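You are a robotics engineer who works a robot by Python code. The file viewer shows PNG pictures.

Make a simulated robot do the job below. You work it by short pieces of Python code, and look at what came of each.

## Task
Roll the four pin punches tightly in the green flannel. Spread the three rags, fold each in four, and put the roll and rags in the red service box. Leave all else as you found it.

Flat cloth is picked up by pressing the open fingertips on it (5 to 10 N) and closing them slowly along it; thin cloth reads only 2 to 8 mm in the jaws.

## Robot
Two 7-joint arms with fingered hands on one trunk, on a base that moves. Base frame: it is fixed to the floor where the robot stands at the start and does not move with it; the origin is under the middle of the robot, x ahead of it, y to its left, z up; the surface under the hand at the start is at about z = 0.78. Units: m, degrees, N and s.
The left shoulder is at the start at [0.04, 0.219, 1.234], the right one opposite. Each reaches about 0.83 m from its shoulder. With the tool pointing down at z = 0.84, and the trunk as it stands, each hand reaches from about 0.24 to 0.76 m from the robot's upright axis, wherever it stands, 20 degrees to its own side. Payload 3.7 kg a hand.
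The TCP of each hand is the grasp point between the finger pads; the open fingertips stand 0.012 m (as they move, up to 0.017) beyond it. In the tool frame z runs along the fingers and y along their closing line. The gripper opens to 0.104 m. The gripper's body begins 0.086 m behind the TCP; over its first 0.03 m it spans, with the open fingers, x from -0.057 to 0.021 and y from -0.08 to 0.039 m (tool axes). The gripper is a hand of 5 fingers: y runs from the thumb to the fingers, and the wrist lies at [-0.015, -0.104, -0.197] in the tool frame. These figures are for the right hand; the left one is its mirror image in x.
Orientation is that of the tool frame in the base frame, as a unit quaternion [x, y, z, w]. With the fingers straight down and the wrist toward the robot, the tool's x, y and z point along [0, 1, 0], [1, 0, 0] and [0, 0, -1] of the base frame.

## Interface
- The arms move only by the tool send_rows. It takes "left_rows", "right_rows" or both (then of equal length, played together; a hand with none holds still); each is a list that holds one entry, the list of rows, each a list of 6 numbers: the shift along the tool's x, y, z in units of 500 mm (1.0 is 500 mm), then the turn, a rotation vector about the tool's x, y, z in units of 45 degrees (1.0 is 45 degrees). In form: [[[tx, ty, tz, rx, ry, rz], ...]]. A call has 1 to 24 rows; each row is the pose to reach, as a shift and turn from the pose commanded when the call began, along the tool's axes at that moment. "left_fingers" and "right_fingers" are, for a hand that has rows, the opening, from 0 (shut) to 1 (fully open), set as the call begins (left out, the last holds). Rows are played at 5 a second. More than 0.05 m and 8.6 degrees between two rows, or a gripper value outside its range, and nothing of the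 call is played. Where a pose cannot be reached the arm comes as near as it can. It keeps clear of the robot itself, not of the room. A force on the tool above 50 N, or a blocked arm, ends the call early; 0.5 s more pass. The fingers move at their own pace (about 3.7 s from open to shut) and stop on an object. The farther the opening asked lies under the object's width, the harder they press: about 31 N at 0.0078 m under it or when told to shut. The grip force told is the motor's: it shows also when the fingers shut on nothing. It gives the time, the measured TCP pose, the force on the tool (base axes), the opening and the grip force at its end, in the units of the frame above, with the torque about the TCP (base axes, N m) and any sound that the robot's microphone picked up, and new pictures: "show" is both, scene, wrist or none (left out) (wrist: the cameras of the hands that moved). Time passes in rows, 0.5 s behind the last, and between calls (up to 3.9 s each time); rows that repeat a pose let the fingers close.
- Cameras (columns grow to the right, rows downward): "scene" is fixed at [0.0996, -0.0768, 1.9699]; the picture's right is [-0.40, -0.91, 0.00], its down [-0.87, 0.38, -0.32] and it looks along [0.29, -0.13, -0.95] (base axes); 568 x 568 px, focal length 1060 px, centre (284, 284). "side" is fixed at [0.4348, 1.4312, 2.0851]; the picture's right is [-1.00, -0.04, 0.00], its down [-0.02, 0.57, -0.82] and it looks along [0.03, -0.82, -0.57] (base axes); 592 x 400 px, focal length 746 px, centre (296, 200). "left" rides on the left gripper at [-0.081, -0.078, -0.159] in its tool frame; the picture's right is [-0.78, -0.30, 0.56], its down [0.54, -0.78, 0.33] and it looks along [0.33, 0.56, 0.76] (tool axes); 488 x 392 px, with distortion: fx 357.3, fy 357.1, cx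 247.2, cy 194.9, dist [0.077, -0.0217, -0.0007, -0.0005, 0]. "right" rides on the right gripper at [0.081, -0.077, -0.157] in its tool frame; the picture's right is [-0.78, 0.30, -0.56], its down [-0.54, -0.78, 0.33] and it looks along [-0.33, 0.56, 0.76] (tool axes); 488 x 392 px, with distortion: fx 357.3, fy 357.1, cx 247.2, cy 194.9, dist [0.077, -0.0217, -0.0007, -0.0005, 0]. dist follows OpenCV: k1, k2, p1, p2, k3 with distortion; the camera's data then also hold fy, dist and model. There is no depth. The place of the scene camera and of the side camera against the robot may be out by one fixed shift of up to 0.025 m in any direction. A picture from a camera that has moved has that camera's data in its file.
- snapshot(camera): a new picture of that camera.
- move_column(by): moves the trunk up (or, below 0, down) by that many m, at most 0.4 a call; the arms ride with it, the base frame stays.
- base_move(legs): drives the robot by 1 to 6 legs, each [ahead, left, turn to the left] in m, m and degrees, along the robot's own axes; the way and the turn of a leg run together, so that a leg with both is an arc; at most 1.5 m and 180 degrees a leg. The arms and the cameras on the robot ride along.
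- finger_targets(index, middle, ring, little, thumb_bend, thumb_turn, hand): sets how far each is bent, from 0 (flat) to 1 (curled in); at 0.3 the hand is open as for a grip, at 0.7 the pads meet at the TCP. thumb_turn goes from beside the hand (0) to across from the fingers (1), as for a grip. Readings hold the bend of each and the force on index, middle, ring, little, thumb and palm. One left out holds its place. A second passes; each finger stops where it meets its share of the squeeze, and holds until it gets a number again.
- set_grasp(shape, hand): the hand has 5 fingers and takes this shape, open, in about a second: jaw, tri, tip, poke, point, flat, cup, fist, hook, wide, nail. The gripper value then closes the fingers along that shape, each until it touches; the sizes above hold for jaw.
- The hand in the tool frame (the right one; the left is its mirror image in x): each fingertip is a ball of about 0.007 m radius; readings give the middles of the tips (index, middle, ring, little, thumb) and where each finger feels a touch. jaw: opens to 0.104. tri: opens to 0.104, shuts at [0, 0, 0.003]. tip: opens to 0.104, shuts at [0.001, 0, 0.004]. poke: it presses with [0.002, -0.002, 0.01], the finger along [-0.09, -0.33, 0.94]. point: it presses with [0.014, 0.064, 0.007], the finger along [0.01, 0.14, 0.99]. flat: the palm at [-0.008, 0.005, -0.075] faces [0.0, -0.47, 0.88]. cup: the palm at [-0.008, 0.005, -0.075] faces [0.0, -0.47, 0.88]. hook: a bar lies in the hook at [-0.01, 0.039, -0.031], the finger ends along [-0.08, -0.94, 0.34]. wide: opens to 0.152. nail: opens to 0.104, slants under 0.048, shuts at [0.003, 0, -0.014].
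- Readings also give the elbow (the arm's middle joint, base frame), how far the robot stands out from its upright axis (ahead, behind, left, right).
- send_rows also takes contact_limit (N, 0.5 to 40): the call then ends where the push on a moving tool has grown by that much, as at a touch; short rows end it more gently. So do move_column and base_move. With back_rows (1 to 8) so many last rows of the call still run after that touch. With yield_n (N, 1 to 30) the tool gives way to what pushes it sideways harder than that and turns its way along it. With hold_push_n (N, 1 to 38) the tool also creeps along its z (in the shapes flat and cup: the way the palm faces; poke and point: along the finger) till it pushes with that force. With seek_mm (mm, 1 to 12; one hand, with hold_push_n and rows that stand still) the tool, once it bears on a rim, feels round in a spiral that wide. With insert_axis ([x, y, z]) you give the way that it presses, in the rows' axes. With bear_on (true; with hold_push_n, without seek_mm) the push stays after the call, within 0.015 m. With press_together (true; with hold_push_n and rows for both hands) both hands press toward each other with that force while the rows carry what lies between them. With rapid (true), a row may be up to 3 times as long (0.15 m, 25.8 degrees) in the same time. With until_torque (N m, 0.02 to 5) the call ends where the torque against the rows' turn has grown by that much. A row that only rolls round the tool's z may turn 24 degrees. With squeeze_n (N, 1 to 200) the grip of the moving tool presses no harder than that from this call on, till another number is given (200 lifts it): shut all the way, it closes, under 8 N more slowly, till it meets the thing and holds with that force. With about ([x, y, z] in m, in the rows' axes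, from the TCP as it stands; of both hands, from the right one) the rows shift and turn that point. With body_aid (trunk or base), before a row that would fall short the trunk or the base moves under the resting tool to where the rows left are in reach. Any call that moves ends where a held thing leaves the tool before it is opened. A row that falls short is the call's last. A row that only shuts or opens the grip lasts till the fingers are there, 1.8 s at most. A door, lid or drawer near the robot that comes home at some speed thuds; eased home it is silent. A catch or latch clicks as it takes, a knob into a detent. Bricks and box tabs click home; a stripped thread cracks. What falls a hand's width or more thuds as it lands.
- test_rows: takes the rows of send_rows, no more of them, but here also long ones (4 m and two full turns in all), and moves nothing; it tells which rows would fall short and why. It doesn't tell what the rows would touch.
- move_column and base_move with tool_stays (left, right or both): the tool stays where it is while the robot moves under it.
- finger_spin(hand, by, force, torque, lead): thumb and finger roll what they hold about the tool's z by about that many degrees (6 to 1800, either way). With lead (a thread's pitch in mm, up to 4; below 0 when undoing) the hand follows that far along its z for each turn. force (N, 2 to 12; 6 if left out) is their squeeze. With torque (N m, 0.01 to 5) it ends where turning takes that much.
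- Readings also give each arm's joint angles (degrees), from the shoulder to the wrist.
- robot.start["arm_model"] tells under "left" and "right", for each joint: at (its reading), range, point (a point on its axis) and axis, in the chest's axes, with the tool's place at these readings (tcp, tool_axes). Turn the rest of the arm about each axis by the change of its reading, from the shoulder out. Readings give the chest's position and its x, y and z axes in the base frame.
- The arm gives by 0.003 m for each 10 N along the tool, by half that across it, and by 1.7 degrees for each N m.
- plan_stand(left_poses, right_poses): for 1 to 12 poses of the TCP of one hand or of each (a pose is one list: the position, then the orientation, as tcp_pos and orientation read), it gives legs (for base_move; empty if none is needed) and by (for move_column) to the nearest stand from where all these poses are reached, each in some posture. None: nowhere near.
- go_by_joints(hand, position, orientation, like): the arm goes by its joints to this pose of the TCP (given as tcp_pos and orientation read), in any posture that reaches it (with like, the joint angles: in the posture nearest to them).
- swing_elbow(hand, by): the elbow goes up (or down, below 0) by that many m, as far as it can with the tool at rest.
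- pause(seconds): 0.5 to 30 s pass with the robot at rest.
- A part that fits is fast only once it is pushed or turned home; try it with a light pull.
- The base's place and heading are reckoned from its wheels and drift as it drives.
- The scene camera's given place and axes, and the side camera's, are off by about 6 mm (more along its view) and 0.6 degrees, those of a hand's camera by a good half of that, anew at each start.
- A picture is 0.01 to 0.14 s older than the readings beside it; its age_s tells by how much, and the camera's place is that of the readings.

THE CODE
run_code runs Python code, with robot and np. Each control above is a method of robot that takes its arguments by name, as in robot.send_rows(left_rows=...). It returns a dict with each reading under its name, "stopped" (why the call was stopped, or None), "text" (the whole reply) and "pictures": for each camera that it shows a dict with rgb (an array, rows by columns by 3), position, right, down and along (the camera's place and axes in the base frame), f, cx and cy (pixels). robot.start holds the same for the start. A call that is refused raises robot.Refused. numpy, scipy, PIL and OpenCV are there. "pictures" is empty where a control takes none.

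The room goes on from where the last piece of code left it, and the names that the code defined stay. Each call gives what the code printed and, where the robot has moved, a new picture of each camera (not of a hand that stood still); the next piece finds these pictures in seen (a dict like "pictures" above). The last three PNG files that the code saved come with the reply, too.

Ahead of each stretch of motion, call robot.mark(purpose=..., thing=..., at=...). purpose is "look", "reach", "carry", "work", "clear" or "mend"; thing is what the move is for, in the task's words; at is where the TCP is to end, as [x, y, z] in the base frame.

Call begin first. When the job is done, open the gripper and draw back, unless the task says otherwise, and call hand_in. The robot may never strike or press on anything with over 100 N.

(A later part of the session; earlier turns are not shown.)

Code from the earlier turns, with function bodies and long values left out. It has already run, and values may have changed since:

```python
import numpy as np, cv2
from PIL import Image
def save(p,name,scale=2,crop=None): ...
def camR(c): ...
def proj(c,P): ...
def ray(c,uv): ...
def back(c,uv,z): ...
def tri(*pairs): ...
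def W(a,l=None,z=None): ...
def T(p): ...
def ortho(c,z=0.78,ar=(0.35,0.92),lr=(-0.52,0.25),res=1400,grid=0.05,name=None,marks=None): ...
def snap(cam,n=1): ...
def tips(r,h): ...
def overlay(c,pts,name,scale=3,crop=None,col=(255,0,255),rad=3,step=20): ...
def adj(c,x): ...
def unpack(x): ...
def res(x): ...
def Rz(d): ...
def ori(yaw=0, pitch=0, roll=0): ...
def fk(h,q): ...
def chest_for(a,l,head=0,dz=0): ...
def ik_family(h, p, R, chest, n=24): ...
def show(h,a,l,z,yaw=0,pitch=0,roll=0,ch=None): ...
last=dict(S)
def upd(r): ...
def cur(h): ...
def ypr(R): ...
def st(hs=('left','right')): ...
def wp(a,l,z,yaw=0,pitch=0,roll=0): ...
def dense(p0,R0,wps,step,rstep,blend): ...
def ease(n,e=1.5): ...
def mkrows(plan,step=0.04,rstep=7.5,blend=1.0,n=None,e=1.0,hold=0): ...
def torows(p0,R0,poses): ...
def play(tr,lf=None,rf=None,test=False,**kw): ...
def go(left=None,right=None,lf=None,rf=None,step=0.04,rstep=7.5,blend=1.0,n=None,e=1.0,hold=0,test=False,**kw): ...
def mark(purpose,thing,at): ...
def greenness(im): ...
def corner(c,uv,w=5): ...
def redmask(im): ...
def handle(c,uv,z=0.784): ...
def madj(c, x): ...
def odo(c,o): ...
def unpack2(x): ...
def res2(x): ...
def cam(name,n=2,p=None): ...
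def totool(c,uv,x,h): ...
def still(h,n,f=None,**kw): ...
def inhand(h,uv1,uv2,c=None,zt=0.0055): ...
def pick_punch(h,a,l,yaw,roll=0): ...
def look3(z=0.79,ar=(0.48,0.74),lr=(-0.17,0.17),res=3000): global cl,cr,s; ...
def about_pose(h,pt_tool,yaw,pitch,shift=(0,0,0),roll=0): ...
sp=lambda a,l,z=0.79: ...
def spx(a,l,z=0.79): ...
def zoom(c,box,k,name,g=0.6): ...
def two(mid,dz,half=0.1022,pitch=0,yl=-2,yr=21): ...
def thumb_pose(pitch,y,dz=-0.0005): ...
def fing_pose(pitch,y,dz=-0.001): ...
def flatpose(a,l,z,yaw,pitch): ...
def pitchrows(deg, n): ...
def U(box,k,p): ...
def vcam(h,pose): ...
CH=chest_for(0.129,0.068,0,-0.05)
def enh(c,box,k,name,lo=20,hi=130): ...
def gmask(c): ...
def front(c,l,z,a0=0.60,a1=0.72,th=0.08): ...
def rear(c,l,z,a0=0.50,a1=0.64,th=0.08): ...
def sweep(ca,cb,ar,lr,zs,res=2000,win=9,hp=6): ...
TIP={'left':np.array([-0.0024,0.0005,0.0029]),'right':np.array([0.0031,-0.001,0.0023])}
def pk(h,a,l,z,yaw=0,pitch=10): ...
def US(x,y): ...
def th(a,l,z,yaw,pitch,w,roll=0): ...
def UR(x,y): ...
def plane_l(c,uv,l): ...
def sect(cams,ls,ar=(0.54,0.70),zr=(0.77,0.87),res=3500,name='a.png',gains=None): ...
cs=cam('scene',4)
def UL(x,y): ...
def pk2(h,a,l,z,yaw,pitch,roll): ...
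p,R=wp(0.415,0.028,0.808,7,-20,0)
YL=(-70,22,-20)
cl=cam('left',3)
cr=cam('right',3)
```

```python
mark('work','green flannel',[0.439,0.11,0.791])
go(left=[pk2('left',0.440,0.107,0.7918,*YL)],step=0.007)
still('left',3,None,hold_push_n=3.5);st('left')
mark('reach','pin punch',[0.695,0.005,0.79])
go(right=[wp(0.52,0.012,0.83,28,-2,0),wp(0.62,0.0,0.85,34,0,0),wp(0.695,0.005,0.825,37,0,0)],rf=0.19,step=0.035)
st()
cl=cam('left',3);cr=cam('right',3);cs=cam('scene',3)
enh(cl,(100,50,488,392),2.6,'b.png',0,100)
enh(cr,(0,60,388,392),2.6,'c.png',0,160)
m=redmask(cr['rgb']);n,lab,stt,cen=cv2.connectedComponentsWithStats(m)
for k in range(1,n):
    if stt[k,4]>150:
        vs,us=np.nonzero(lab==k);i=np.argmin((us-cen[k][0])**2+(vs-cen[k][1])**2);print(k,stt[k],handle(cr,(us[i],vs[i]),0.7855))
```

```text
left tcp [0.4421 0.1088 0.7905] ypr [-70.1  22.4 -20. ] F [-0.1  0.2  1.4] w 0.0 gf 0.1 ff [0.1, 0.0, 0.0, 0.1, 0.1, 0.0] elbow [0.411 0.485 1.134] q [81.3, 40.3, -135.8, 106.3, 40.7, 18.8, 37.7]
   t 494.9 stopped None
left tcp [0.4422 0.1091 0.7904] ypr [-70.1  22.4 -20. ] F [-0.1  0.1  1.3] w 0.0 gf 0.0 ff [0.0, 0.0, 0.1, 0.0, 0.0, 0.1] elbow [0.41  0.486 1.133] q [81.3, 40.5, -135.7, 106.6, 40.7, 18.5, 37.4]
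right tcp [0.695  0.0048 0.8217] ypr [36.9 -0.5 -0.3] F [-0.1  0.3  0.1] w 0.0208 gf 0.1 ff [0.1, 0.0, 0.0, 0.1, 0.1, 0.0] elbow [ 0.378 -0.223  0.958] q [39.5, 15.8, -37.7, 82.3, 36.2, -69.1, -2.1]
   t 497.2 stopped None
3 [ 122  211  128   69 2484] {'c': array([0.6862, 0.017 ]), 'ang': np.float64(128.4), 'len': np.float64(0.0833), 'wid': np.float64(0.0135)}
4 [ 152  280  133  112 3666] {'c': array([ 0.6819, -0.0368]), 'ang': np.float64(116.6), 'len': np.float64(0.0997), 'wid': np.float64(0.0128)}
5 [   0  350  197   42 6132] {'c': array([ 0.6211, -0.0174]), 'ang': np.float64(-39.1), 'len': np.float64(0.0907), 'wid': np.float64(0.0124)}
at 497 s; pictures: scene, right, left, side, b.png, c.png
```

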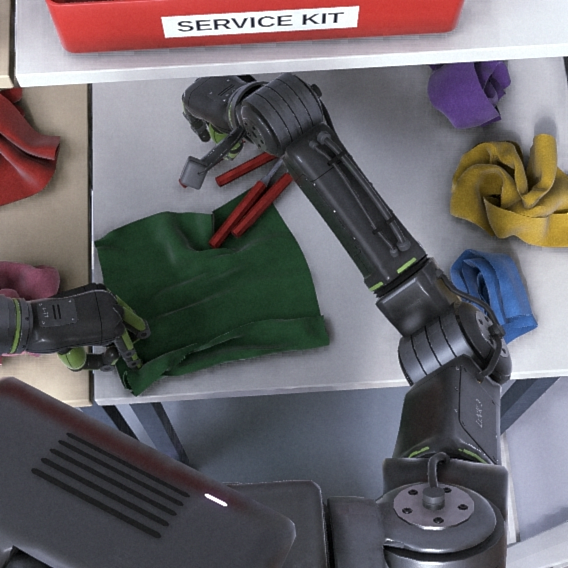

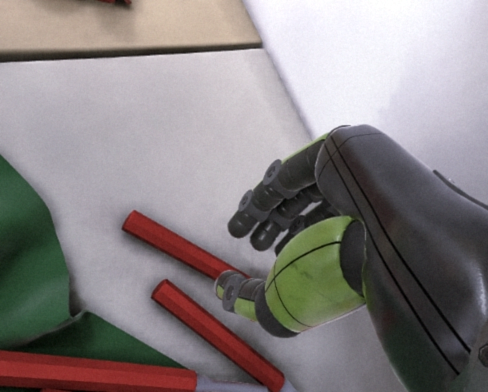

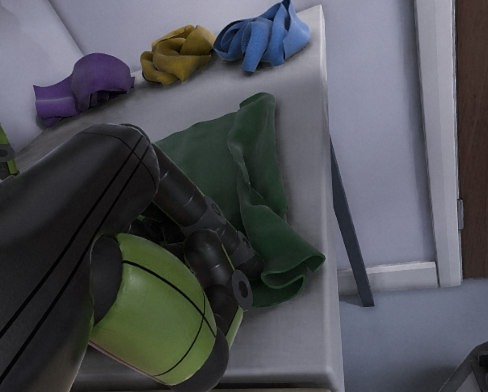

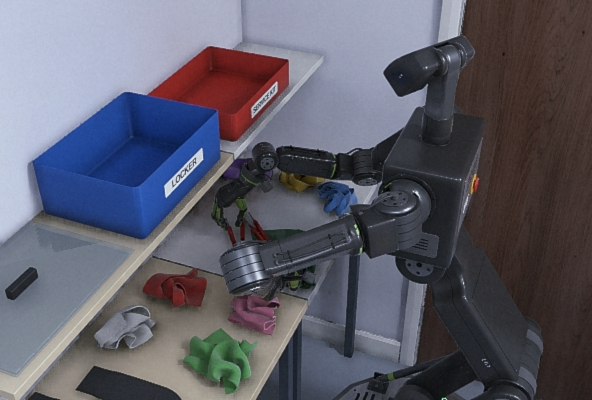

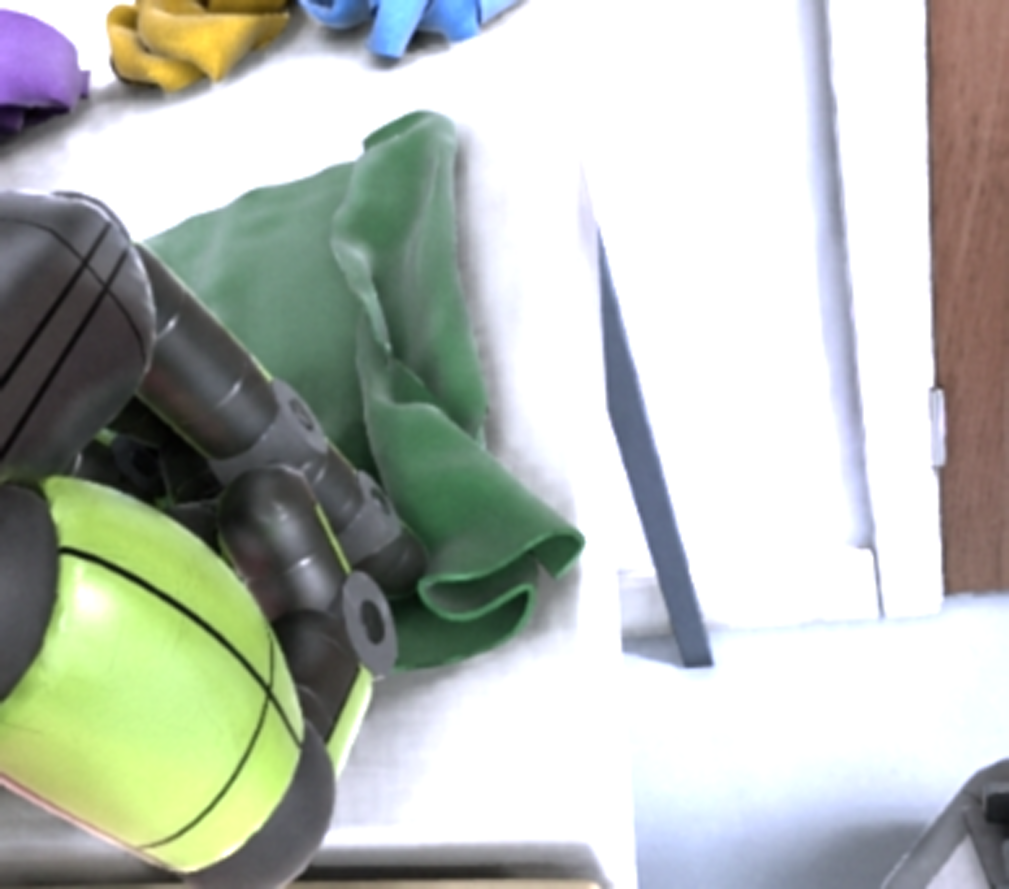

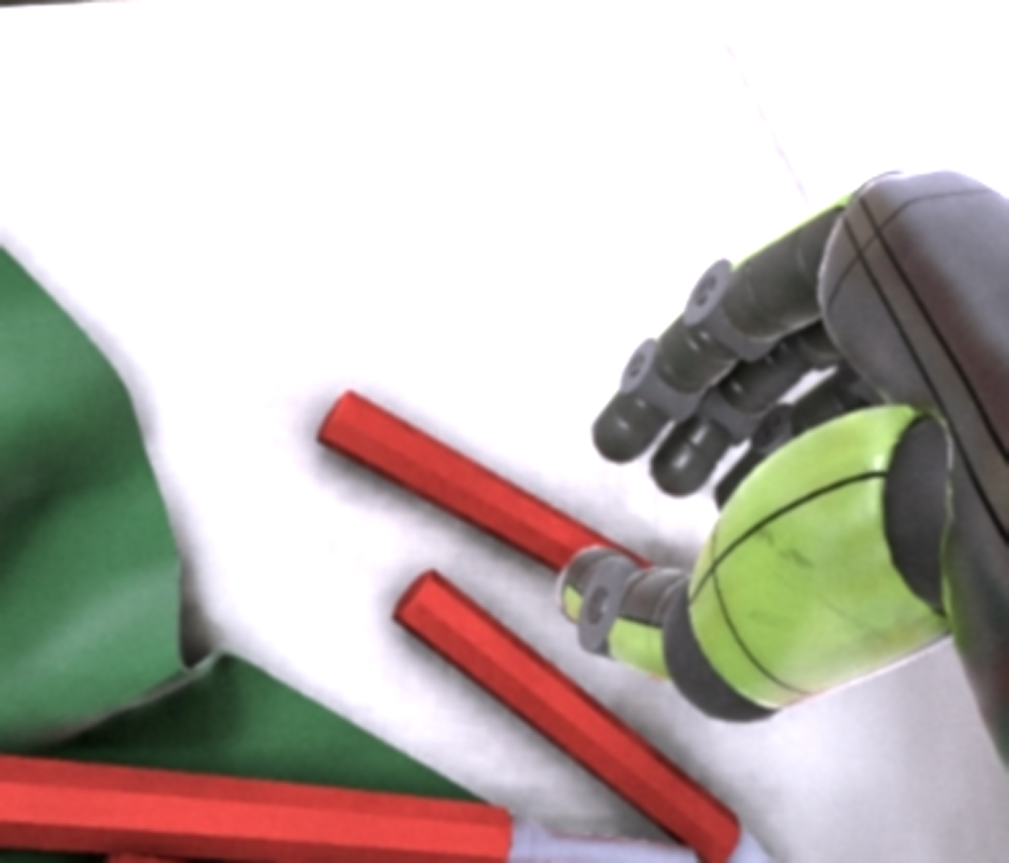

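```python
def pickp(a,l,yaw,z0=0.793,n=5):
    go(right=[wp(a,l,z0+0.012,yaw,0,0),wp(a,l,z0,yaw,0,0)+(0.006,)],step=0.015)
    still('right',3,None,hold_push_n=4);st('right')
    still('right',n,0.0,squeeze_n=12,hold_push_n=3);st('right');print(last['right_touch'])
pickp(0.696,0.0055,37.3)
mark('carry','pin punch',[0.505,0.022,0.795])
go(right=[wp(0.696,0.0055,0.812,37.3,0,0)],step=0.008);st('right')
cr=cam('right',3);enh(cr,(0,60,388,392),2.6,'c.png',0,160)
print(last['right_fingertips'])
```

```text
right tcp [0.6963 0.0055 0.7884] ypr [37.4 -0.3  0. ] F [-0.1  0.4  1.4] w 0.0208 gf 0.2 ff [1.0, 0.0, 0.0, 0.0, 0.0, 0.0] elbow [ 0.371 -0.219  0.95 ] q [37.7, 15.1, -38.2, 77.8, 36.3, -63.9, -4.8]
   t 499.8 stopped None
right tcp [0.6956 0.0049 0.789 ] ypr [37.4 -0.2  0.1] F [ 0.  -0.4  3.3] w 0.0036 gf 11.9 ff [10.8, 2.5, 1.3, 0.0, 12.7, 0.0] elbow [ 0.371 -0.219  0.95 ] q [37.7, 15.1, -38.2, 78.0, 36.3, -64.0, -4.8]
   t 501.8 stopped None
[[0.0077, 0.005, 0.0061], [-0.0112, 0.0042, 0.0035], [-0.0269, 0.0015, 0.005], None, [-0.0004, -0.0092, 0.0034]]
right tcp [0.6959 0.0055 0.8113] ypr [37.4  0.3  0. ] F [-0.3  0.8 -1.1] w 0.0042 gf 12.0 ff [8.8, 2.8, 0.6, 0.0, 12.1, 0.0] elbow [ 0.374 -0.223  0.954] q [38.5, 15.8, -37.6, 81.2, 36.8, -66.8, -3.5]
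   t 503.8 stopped None
[[0.0059, 0.0088, 0.0052], [-0.0106, 0.0088, 0.0046], [-0.027, 0.006, 0.0], [-0.0425, 0.0055, -0.0118], [-0.0013, -0.013, 0.0033]]
at 504 s; pictures: scene, right, side, c.png
```

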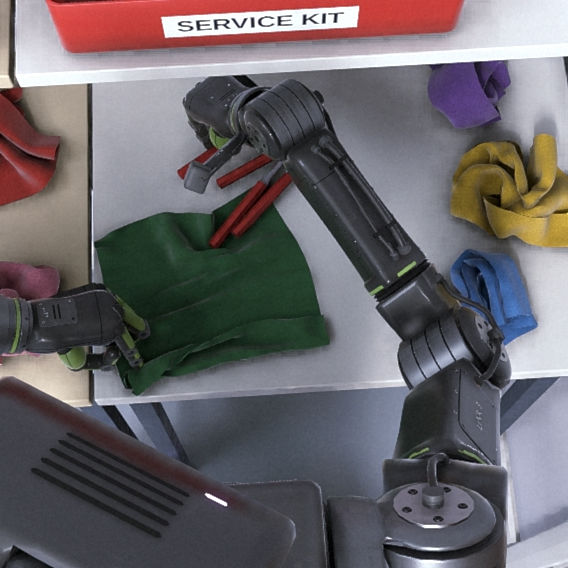

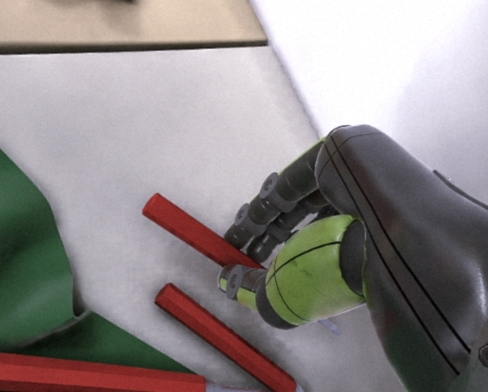

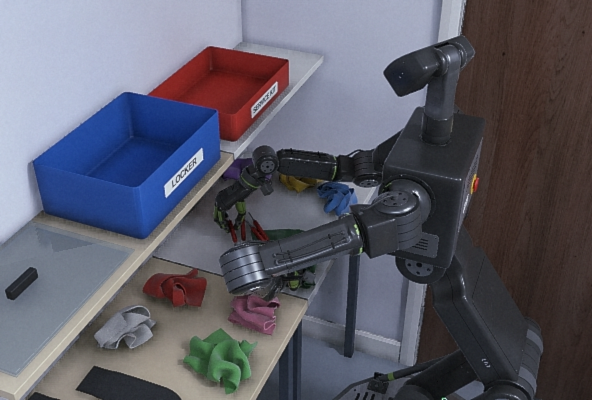

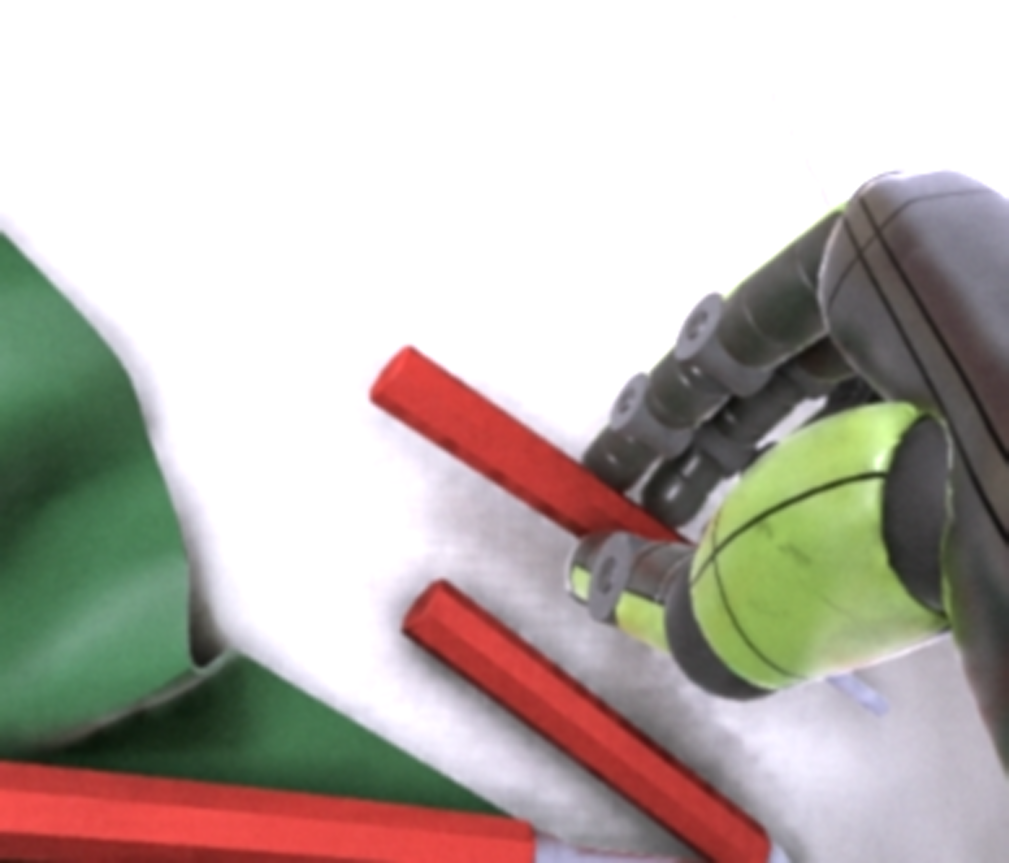

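```python
print(inhand('right',(151,204),(338.5,332),cr,0.0055))
cs=cam('scene',4)
ortho(cs,0.787,(0.38,0.68),(-0.15,0.17),3400,0.02,'a.png')
im=np.array(Image.open('a.png')).astype(np.float32)/255
Image.fromarray((np.clip(im*1.8,0,1)**0.85*255).astype(np.uint8)).save('a.png')
```

```text
([array([0.0543, 0.0004, 0.0055]), array([-0.0843, -0.0089,  0.0055])], np.float64(3.856221020013664), np.float64(-0.003224874963608806))
at 504 s; pictures: a.png
```

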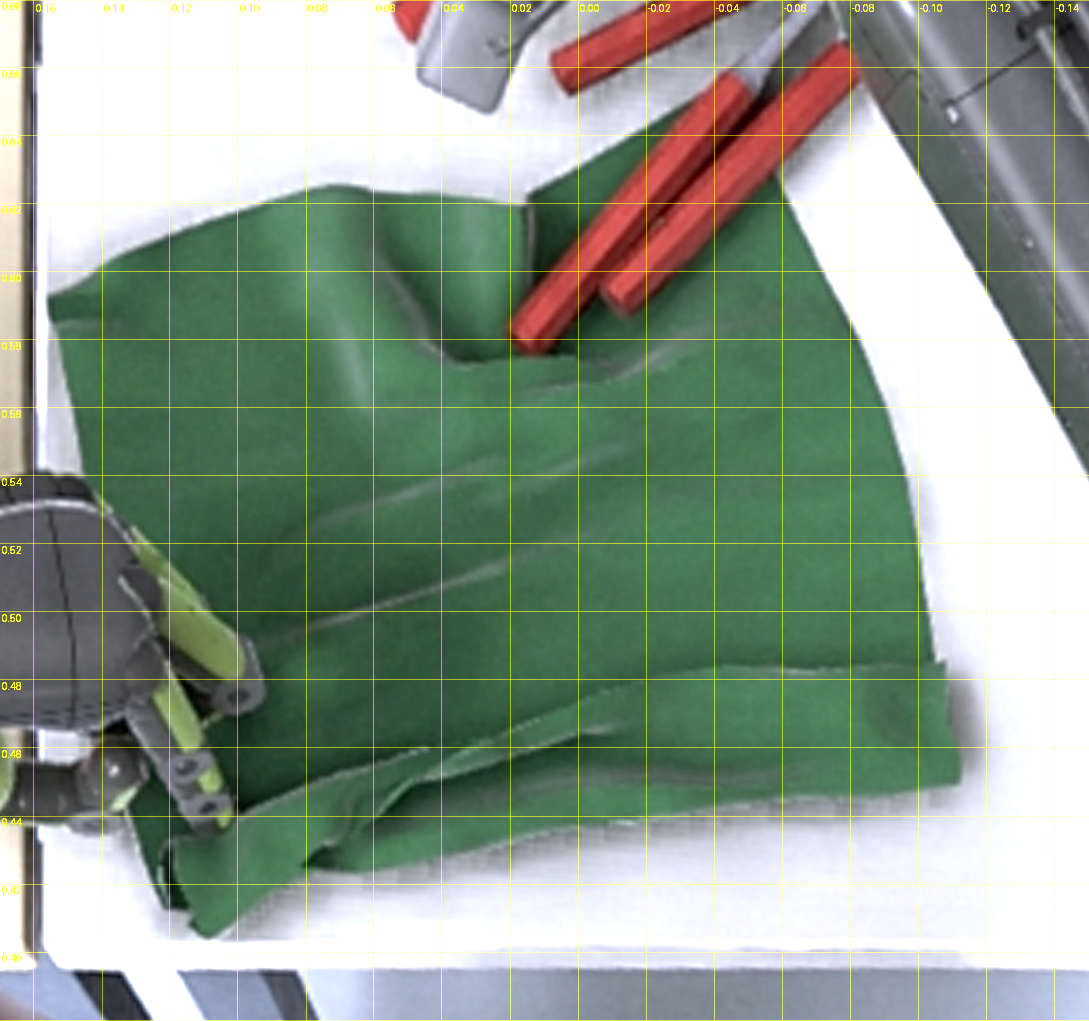

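```python
go(right=[wp(0.66,0.008,0.835,37,0,0),wp(0.53,0.028,0.83,35,0,0),wp(0.494,0.034,0.803,35,0,0)+(0.02,),wp(0.488,0.032,0.792,35,0,0)+(0.006,)],step=0.035)
st()
cl=cam('left',2);enh(cl,(100,50,488,392),2.6,'b.png',0,100)
mark('clear','pin punch',[0.49,0.03,0.82])
still('right',2,0.15)
mark('reach','pin punch',[0.685,-0.043,0.79])
go(right=[wp(0.490,0.032,0.822,35,0,0)+(0.015,),wp(0.60,-0.01,0.845,30,0,0),wp(0.685,-0.043,0.825,26.4,0,0)],rf=0.19,step=0.035)
st()
cl=cam('left',3);cr=cam('right',3);cs=cam('scene',3)
def rods(c,z=0.7855,mn=150):
    m=redmask(c['rgb']);n,lab,stt,cen=cv2.connectedComponentsWithStats(m)
    for k in range(1,n):
        if stt[k,4]>mn:
            vs,us=np.nonzero(lab==k);i=np.argmin((us-cen[k][0])**2+(vs-cen[k][1])**2);print(k,stt[k],handle(c,(us[i],vs[i]),z))
rods(cr)
def oscene(ar=(0.38,0.72),lr=(-0.15,0.17),res=3200,z=0.787,name='a.png',g=1.8):
    ortho(cs,z,ar,lr,res,0.02,name)
    im=np.array(Image.open(name)).astype(np.float32)/255
    Image.fromarray((np.clip(im*g,0,1)**0.85*255).astype(np.uint8)).save(name)
oscene()
enh(cr,(0,60,388,392),2.6,'c.png',0,160)
```

```text
left tcp [0.442  0.1091 0.7904] ypr [-70.1  22.4 -20. ] F [-0.2  0.7  1.7] w 0.0 gf 0.1 ff [0.0, 0.0, 0.0, 0.0, 0.0, 0.1] elbow [0.411 0.485 1.134] q [81.4, 40.3, -135.8, 106.4, 40.7, 18.7, 37.6]
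right tcp [0.4883 0.0323 0.7923] ypr [35.  -0.1  0.2] F [0.2 0.5 0.3] w 0.0031 gf 12.1 ff [7.5, 3.2, 1.7, 0.0, 12.0, 0.0] elbow [ 0.245 -0.265  0.899] q [11.9, 23.8, -44.8, 122.5, 15.1, -76.7, 19.4]
   t 506.5 stopped None
left tcp [0.4424 0.1088 0.7903] ypr [-70.1  22.3 -20. ] F [0.  0.2 1.6] w 0.0 gf 0.1 ff [0.8, 0.1, 0.1, 0.1, 0.1, 0.1] elbow [0.41  0.485 1.133] q [81.3, 40.5, -135.7, 106.5, 40.7, 18.5, 37.5]
right tcp [ 0.685  -0.0437  0.8257] ypr [26.4  0.   0.2] F [-0.   0.4  0.2] w 0.0195 gf 0.0 ff [0.0, 0.0, 0.0, 0.0, 0.0, 0.0] elbow [ 0.353 -0.25   0.947] q [34.4, 20.6, -33.3, 90.5, 31.3, -71.7, 7.0]
   t 510.4 stopped None
1 [ 119  218  108   66 2351] {'c': array([ 0.6731, -0.0248]), 'ang': np.float64(118.3), 'len': np.float64(0.068), 'wid': np.float64(0.0131)}
2 [    0   289   219    61 10253] {'c': array([ 0.6278, -0.037 ]), 'ang': np.float64(132.4), 'len': np.float64(0.1095), 'wid': np.float64(0.0288)}
at 510 s; pictures: scene, right, side, b.png, a.png, c.png
```

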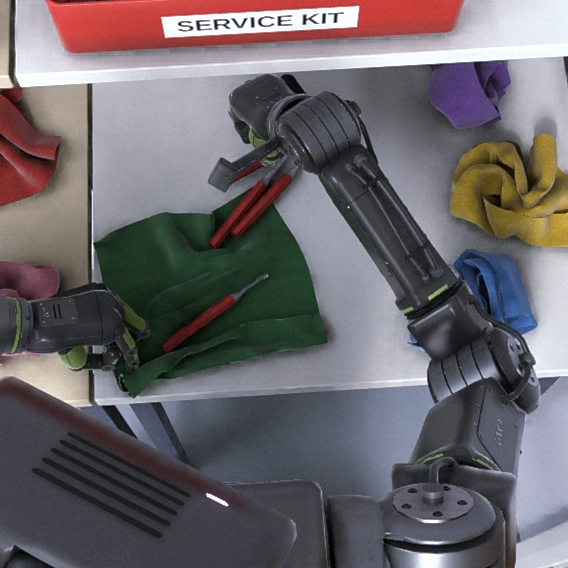

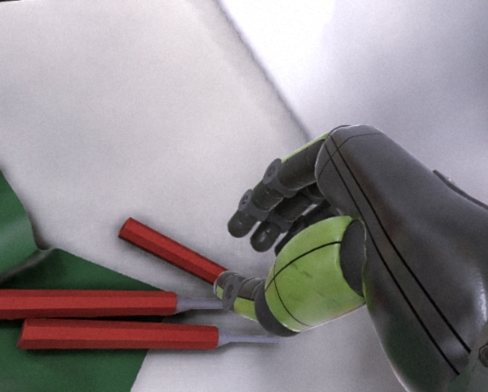

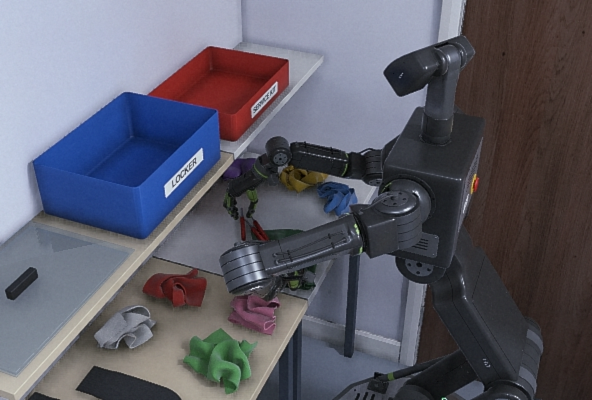

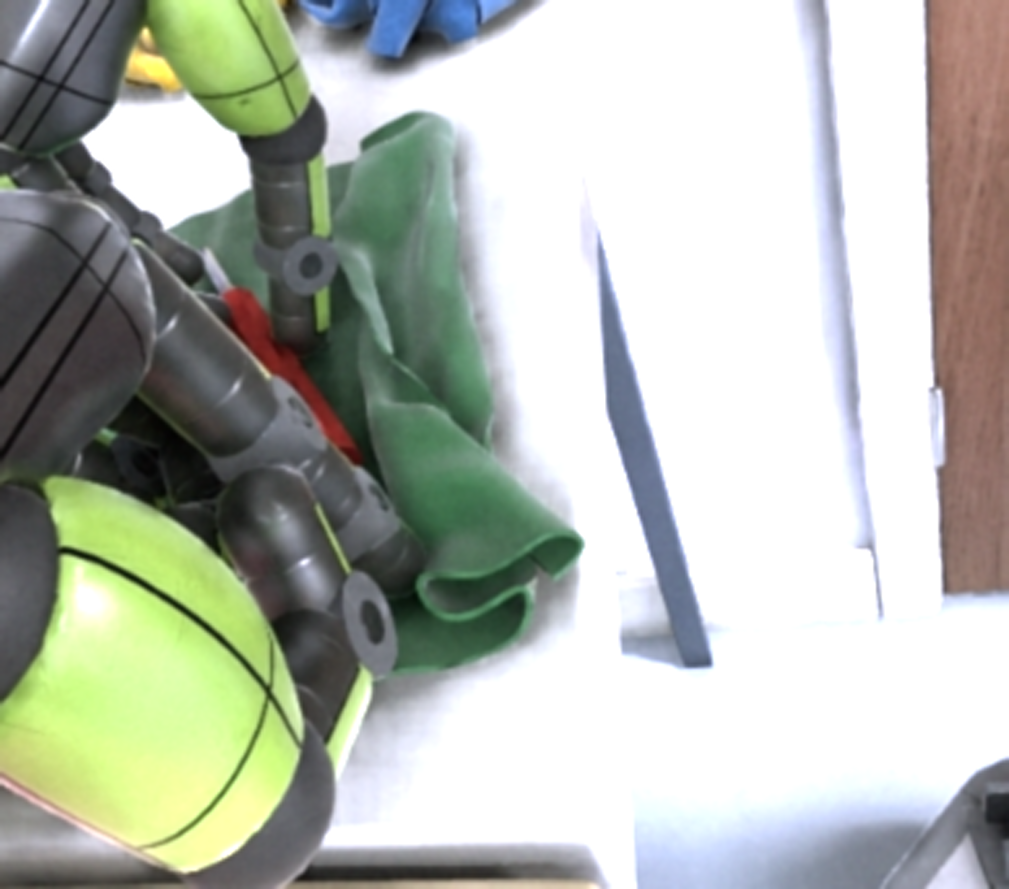

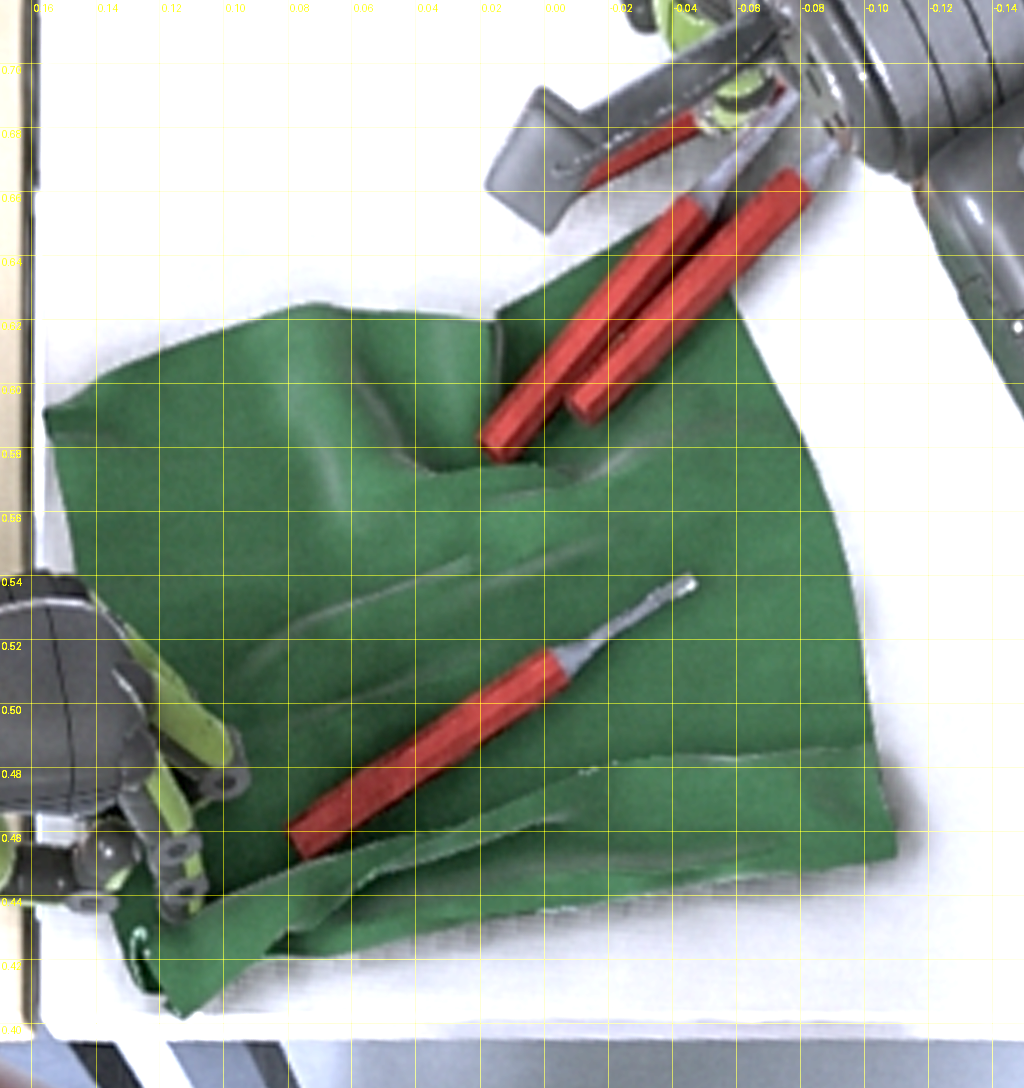

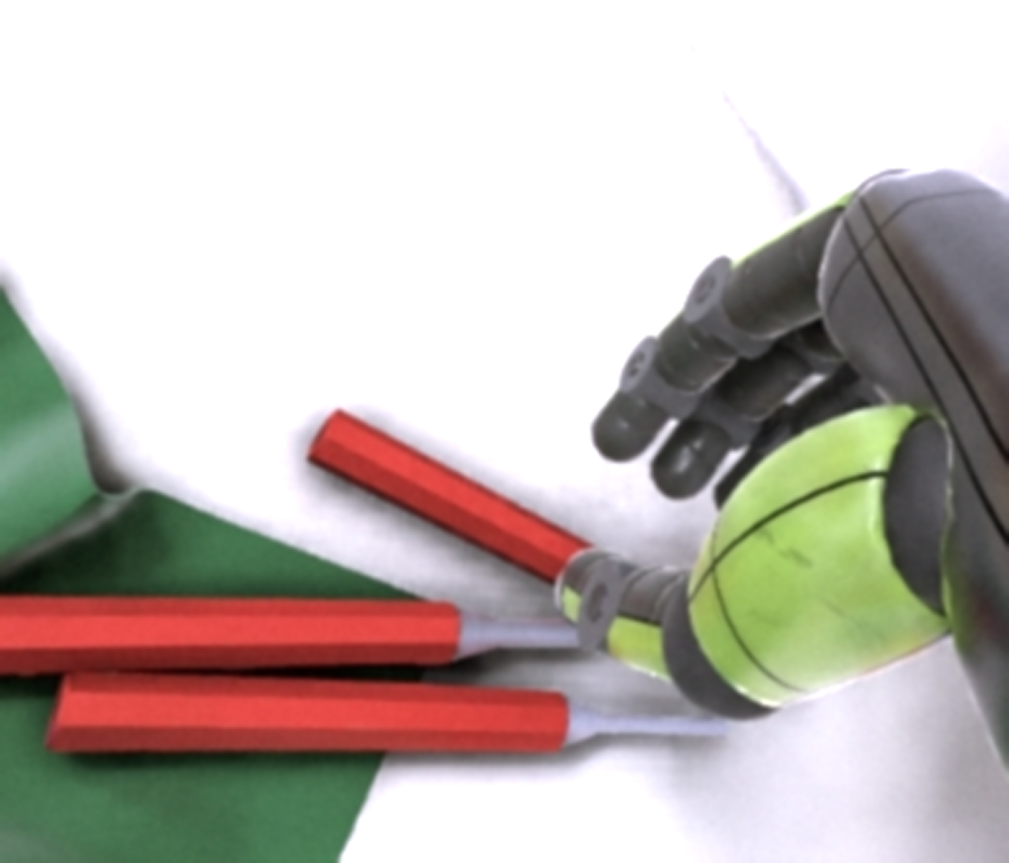

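```python
go(right=[wp(0.6803,-0.0316,0.806,26.8,0,0),wp(0.6803,-0.0316,0.7915,26.8,0,0)+(0.006,)],rf=0.17,step=0.015)
still('right',3,None,hold_push_n=4);st('right')
still('right',4,0.0,squeeze_n=17,hold_push_n=3);st('right');print(last['right_touch'])
mark('carry','pin punch',[0.49,0.03,0.795])
go(right=[wp(0.6803,-0.0316,0.815,26.8,0,0)],step=0.01);st('right')
cr=cam('right',3);enh(cr,(0,60,388,392),2.6,'c.png',0,160)
```

```text
right tcp [ 0.6807 -0.0311  0.7886] ypr [26.9  0.5 -0.2] F [-0.5  0.   4.5] w 0.0187 gf 0.1 ff [0.1, 0.1, 0.0, 0.1, 4.2, 0.0] elbow [ 0.343 -0.241  0.936] q [31.7, 18.9, -35.1, 87.1, 28.5, -65.9, 6.5]
   t 512.9 stopped None
right tcp [ 0.6803 -0.0308  0.789 ] ypr [26.9  0.5 -0.4] F [0.1 0.6 2.9] w 0.0044 gf 16.8 ff [9.0, 5.0, 2.8, 0.1, 16.3, 0.1] elbow [ 0.343 -0.241  0.935] q [31.6, 19.0, -35.1, 87.3, 28.4, -66.0, 6.5]
   t 515.0 stopped None
[[0.0054, 0.0062, 0.0038], [-0.0116, 0.0038, 0.0031], [-0.0263, 0.0017, 0.0035], None, [0.0003, -0.0071, 0.0027]]
right tcp [ 0.6809 -0.0324  0.8144] ypr [26.5 -0.1 -0.1] F [0.  0.5 0.2] w 0.0 gf 5.9 ff [0.1, 0.0, 0.0, 0.1, 0.1, 0.0] elbow [ 0.351 -0.243  0.942] q [33.5, 19.3, -34.4, 89.8, 29.4, -70.7, 7.8]
   t 516.4 stopped stopped in row 4 (right hand): the held thing left the tool; the commanded pose is now the measured one
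at 517 s; pictures: scene, right, side, c.png
```

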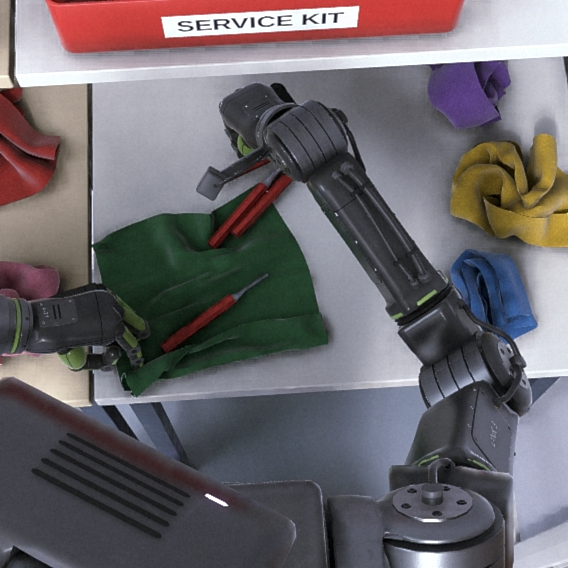

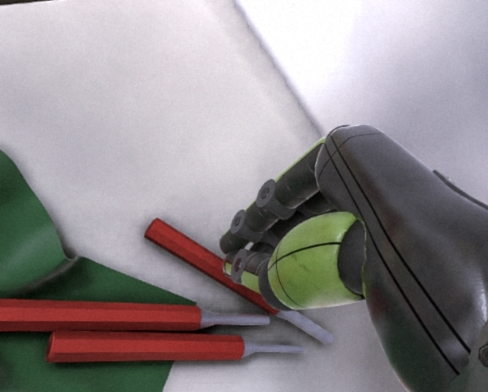

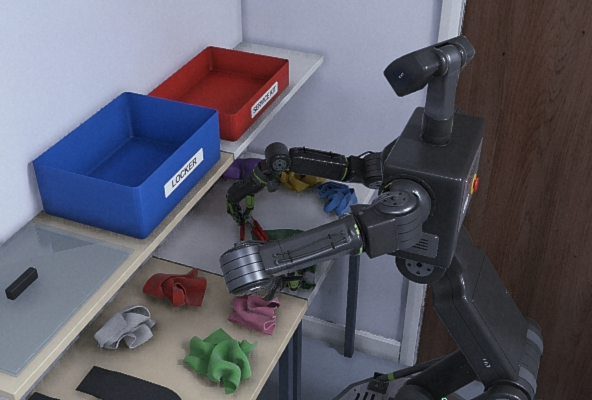

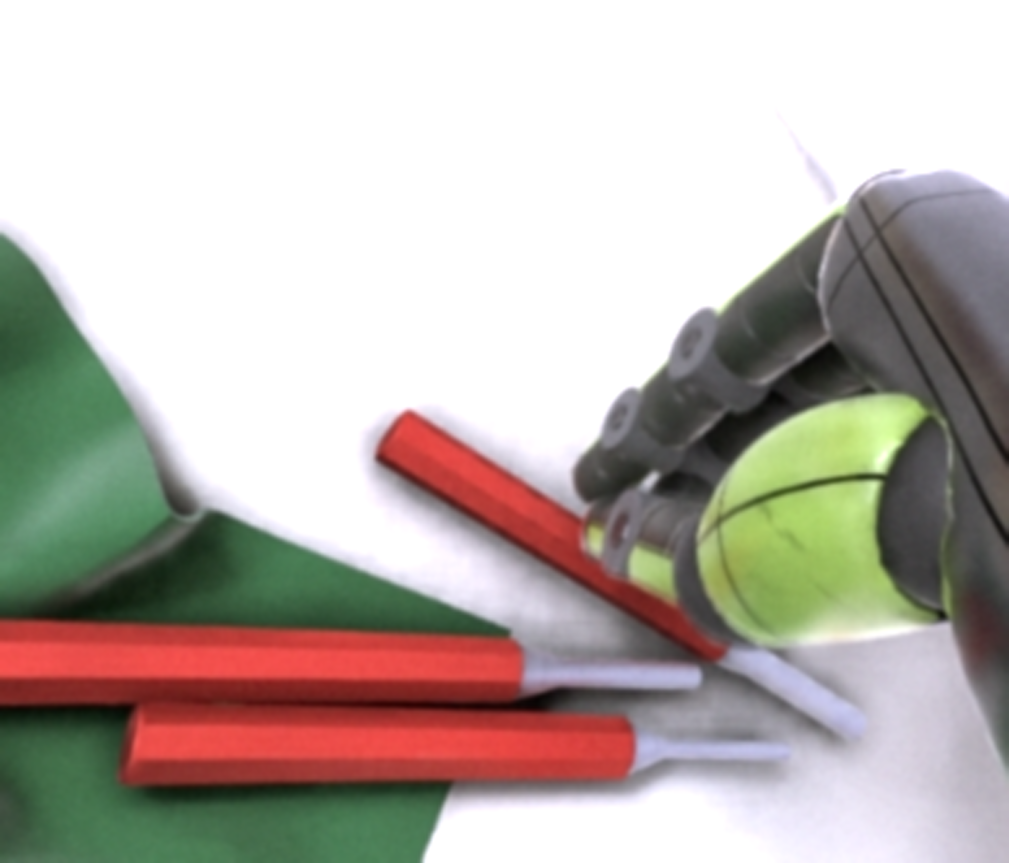

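```python
def Uc(x,y): return (x/2.6,60+y/2.6)
for nm,p in [('butt',(395,437)),('shoulder',(715,648)),('tip',(858,727)),('r3 tip',(700,678)),('r3 sh',(522,667)),('r4 butt',(135,745)),('r4 sh',(630,748)),('r4 tip',(788,750))]:
    print(nm,T(back(cr,Uc(*p),0.7855)).round(4))
```

```text
butt [0.6612 0.0066 0.7855]
shoulder [ 0.6977 -0.0811  0.7855]
tip [ 0.7206 -0.1256  0.7855]
r3 tip [ 0.6892 -0.0829  0.7855]
r3 sh [ 0.6543 -0.0498  0.7855]
r4 butt [ 0.5925 -0.012   0.7855]
r4 sh [ 0.664  -0.0804  0.7855]
r4 tip [ 0.6982 -0.1126  0.7855]
at 517 s; pictures: none, as the robot has not moved
```

```python
mark('mend','pin punch',[0.688,-0.047,0.79])
go(right=[wp(0.688,-0.0468,0.808,24.5,0,3),wp(0.688,-0.0468,0.791,24.5,0,3)+(0.005,)],rf=0.17,step=0.008)
still('right',3,None,hold_push_n=6);st('right')
still('right',4,0.0,squeeze_n=10,hold_push_n=6);st('right');print(last['right_touch'])
mark('carry','pin punch',[0.49,0.03,0.795])
go(right=[wp(0.688,-0.0468,0.812,24.5,0,3)],step=0.008);st('right')
cr=cam('right',3);enh(cr,(0,60,388,392),2.6,'c.png',0,160)
```

```text
right tcp [ 0.6883 -0.0461  0.7882] ypr [24.4  0.3  2.9] F [-0.7 -0.4  6. ] w 0.0156 gf 0.0 ff [0.0, 0.0, 0.0, 0.1, 6.0, 0.0] elbow [ 0.344 -0.245  0.938] q [32.0, 19.6, -32.5, 84.7, 31.8, -65.3, 5.9]
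   t 520.9 stopped None
right tcp [ 0.6886 -0.0462  0.7877] ypr [24.5  0.3  2.9] F [-1.4  0.   5.8] w 0.0088 gf 9.9 ff [5.8, 1.0, 2.3, 0.0, 13.8, 0.0] elbow [ 0.344 -0.245  0.938] q [32.0, 19.6, -32.5, 84.5, 31.9, -65.2, 5.8]
   t 522.7 stopped None
[[0.0069, 0.0042, 0.0042], [-0.0108, 0.0033, 0.003], [-0.0271, 0.0005, 0.002], None, [0.0018, -0.0114, 0.0057]]
right tcp [ 0.6867 -0.0468  0.8088] ypr [24.4 -0.1  2.9] F [-0.   0.4 -1.1] w 0.0086 gf 10.0 ff [6.1, 1.1, 1.9, 0.0, 9.0, 0.0] elbow [ 0.348 -0.249  0.942] q [33.0, 20.2, -32.0, 87.7, 32.4, -68.9, 7.1]
   t 524.0 stopped None
at 524 s; pictures: scene, right, side, c.png
```

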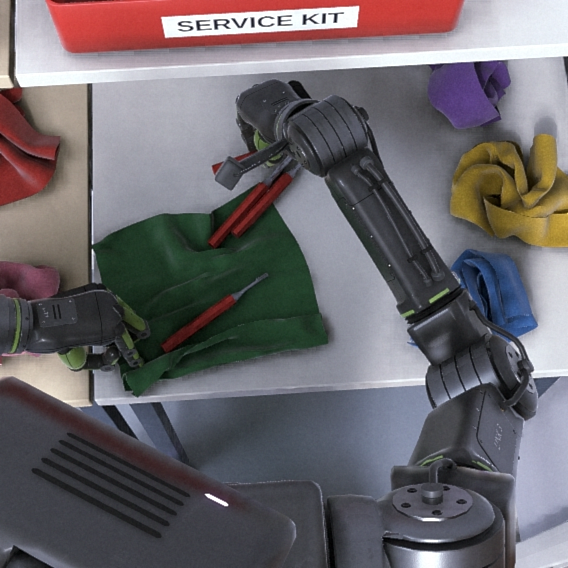

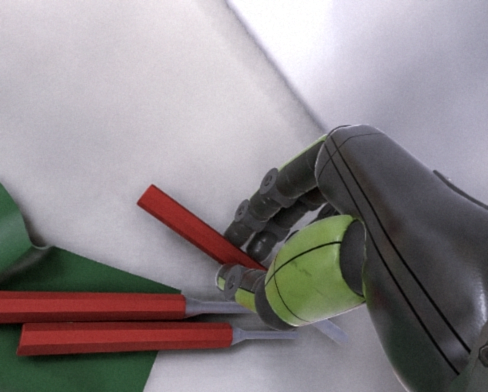

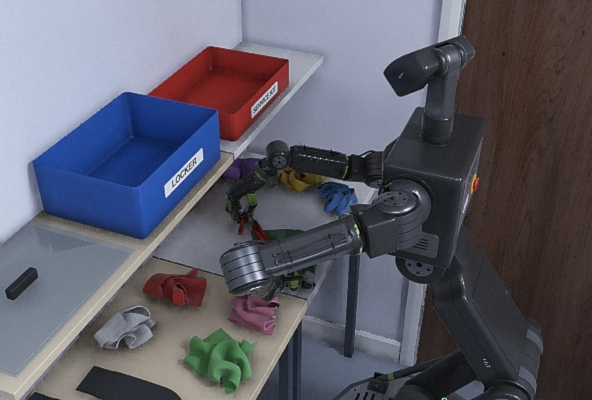

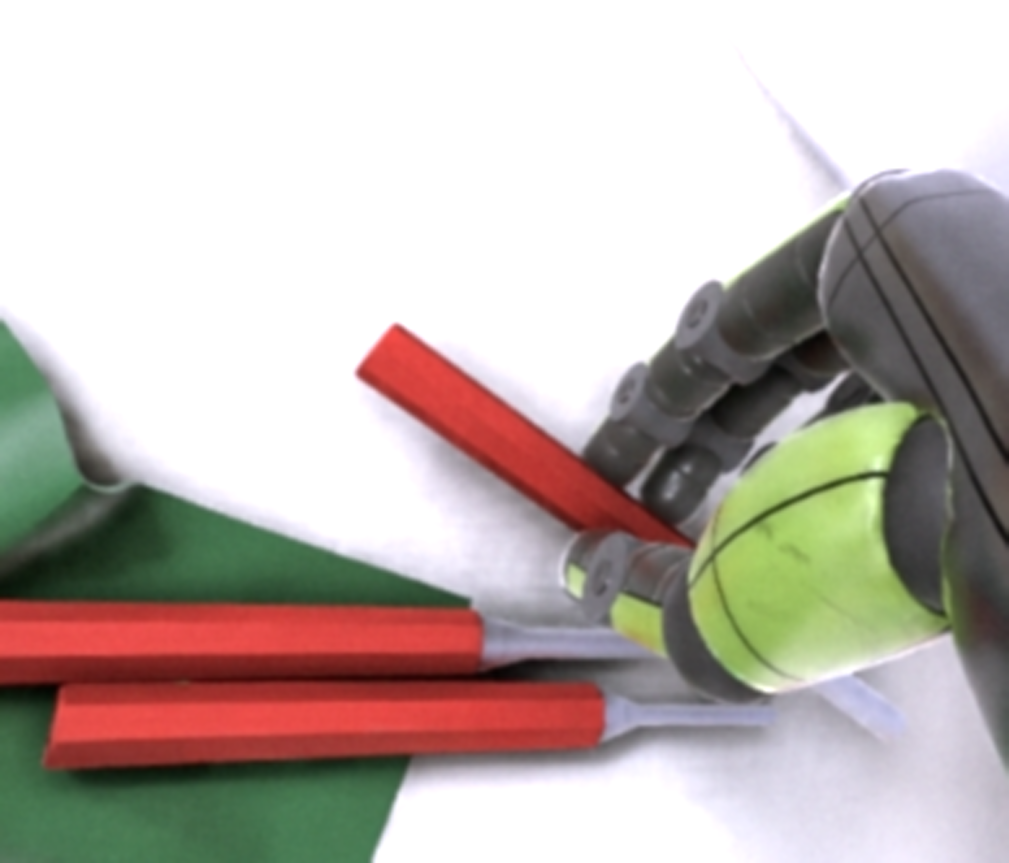

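```python
print(inhand('right',(145.4,193.8),(344,340),cr,0.005))
go(right=[wp(0.66,-0.03,0.835,27,0,3),wp(0.545,0.040,0.825,36,0,3),wp(0.523,0.042,0.802,37,0,3)+(0.02,),wp(0.519,0.040,0.7925,37,0,3)+(0.006,)],step=0.035)
mark('work','pin punch',[0.495,0.032,0.7925])
go(right=[wp(0.500,0.033,0.7925,36,0,3)],step=0.005)
st()
cl=cam('left',3);cr=cam('right',3);cs=cam('scene',3)
enh(cl,(100,50,488,392),2.6,'b.png',0,100)
enh(cr,(0,60,388,392),2.6,'c.png',0,110)
oscene(ar=(0.38,0.62))
```

```text
([array([0.0591, 0.0038, 0.005 ]), array([-0.0897, -0.0113,  0.005 ])], np.float64(5.813878528094723), np.float64(-0.0021970921912078337))
left tcp [0.4421 0.1092 0.7902] ypr [-70.1  22.4 -20. ] F [-0.2  0.2  1.4] w 0.0 gf 0.1 ff [0.0, 0.0, 0.0, 0.0, 0.1, 0.0] elbow [0.411 0.485 1.134] q [81.3, 40.2, -135.8, 106.2, 40.7, 18.8, 37.7]
right tcp [0.5021 0.0341 0.7971] ypr [36.4  0.5  3.1] F [ 3.5  1.8 13.7] w 0.0062 gf 5.0 ff [6.9, 1.3, 1.6, 0.0, 5.9, 0.0] elbow [ 0.252 -0.264  0.901] q [13.3, 23.6, -41.8, 120.1, 21.2, -74.8, 16.3]
   t 528.1 stopped None
at 528 s; pictures: scene, right, side, b.png, c.png, a.png
```

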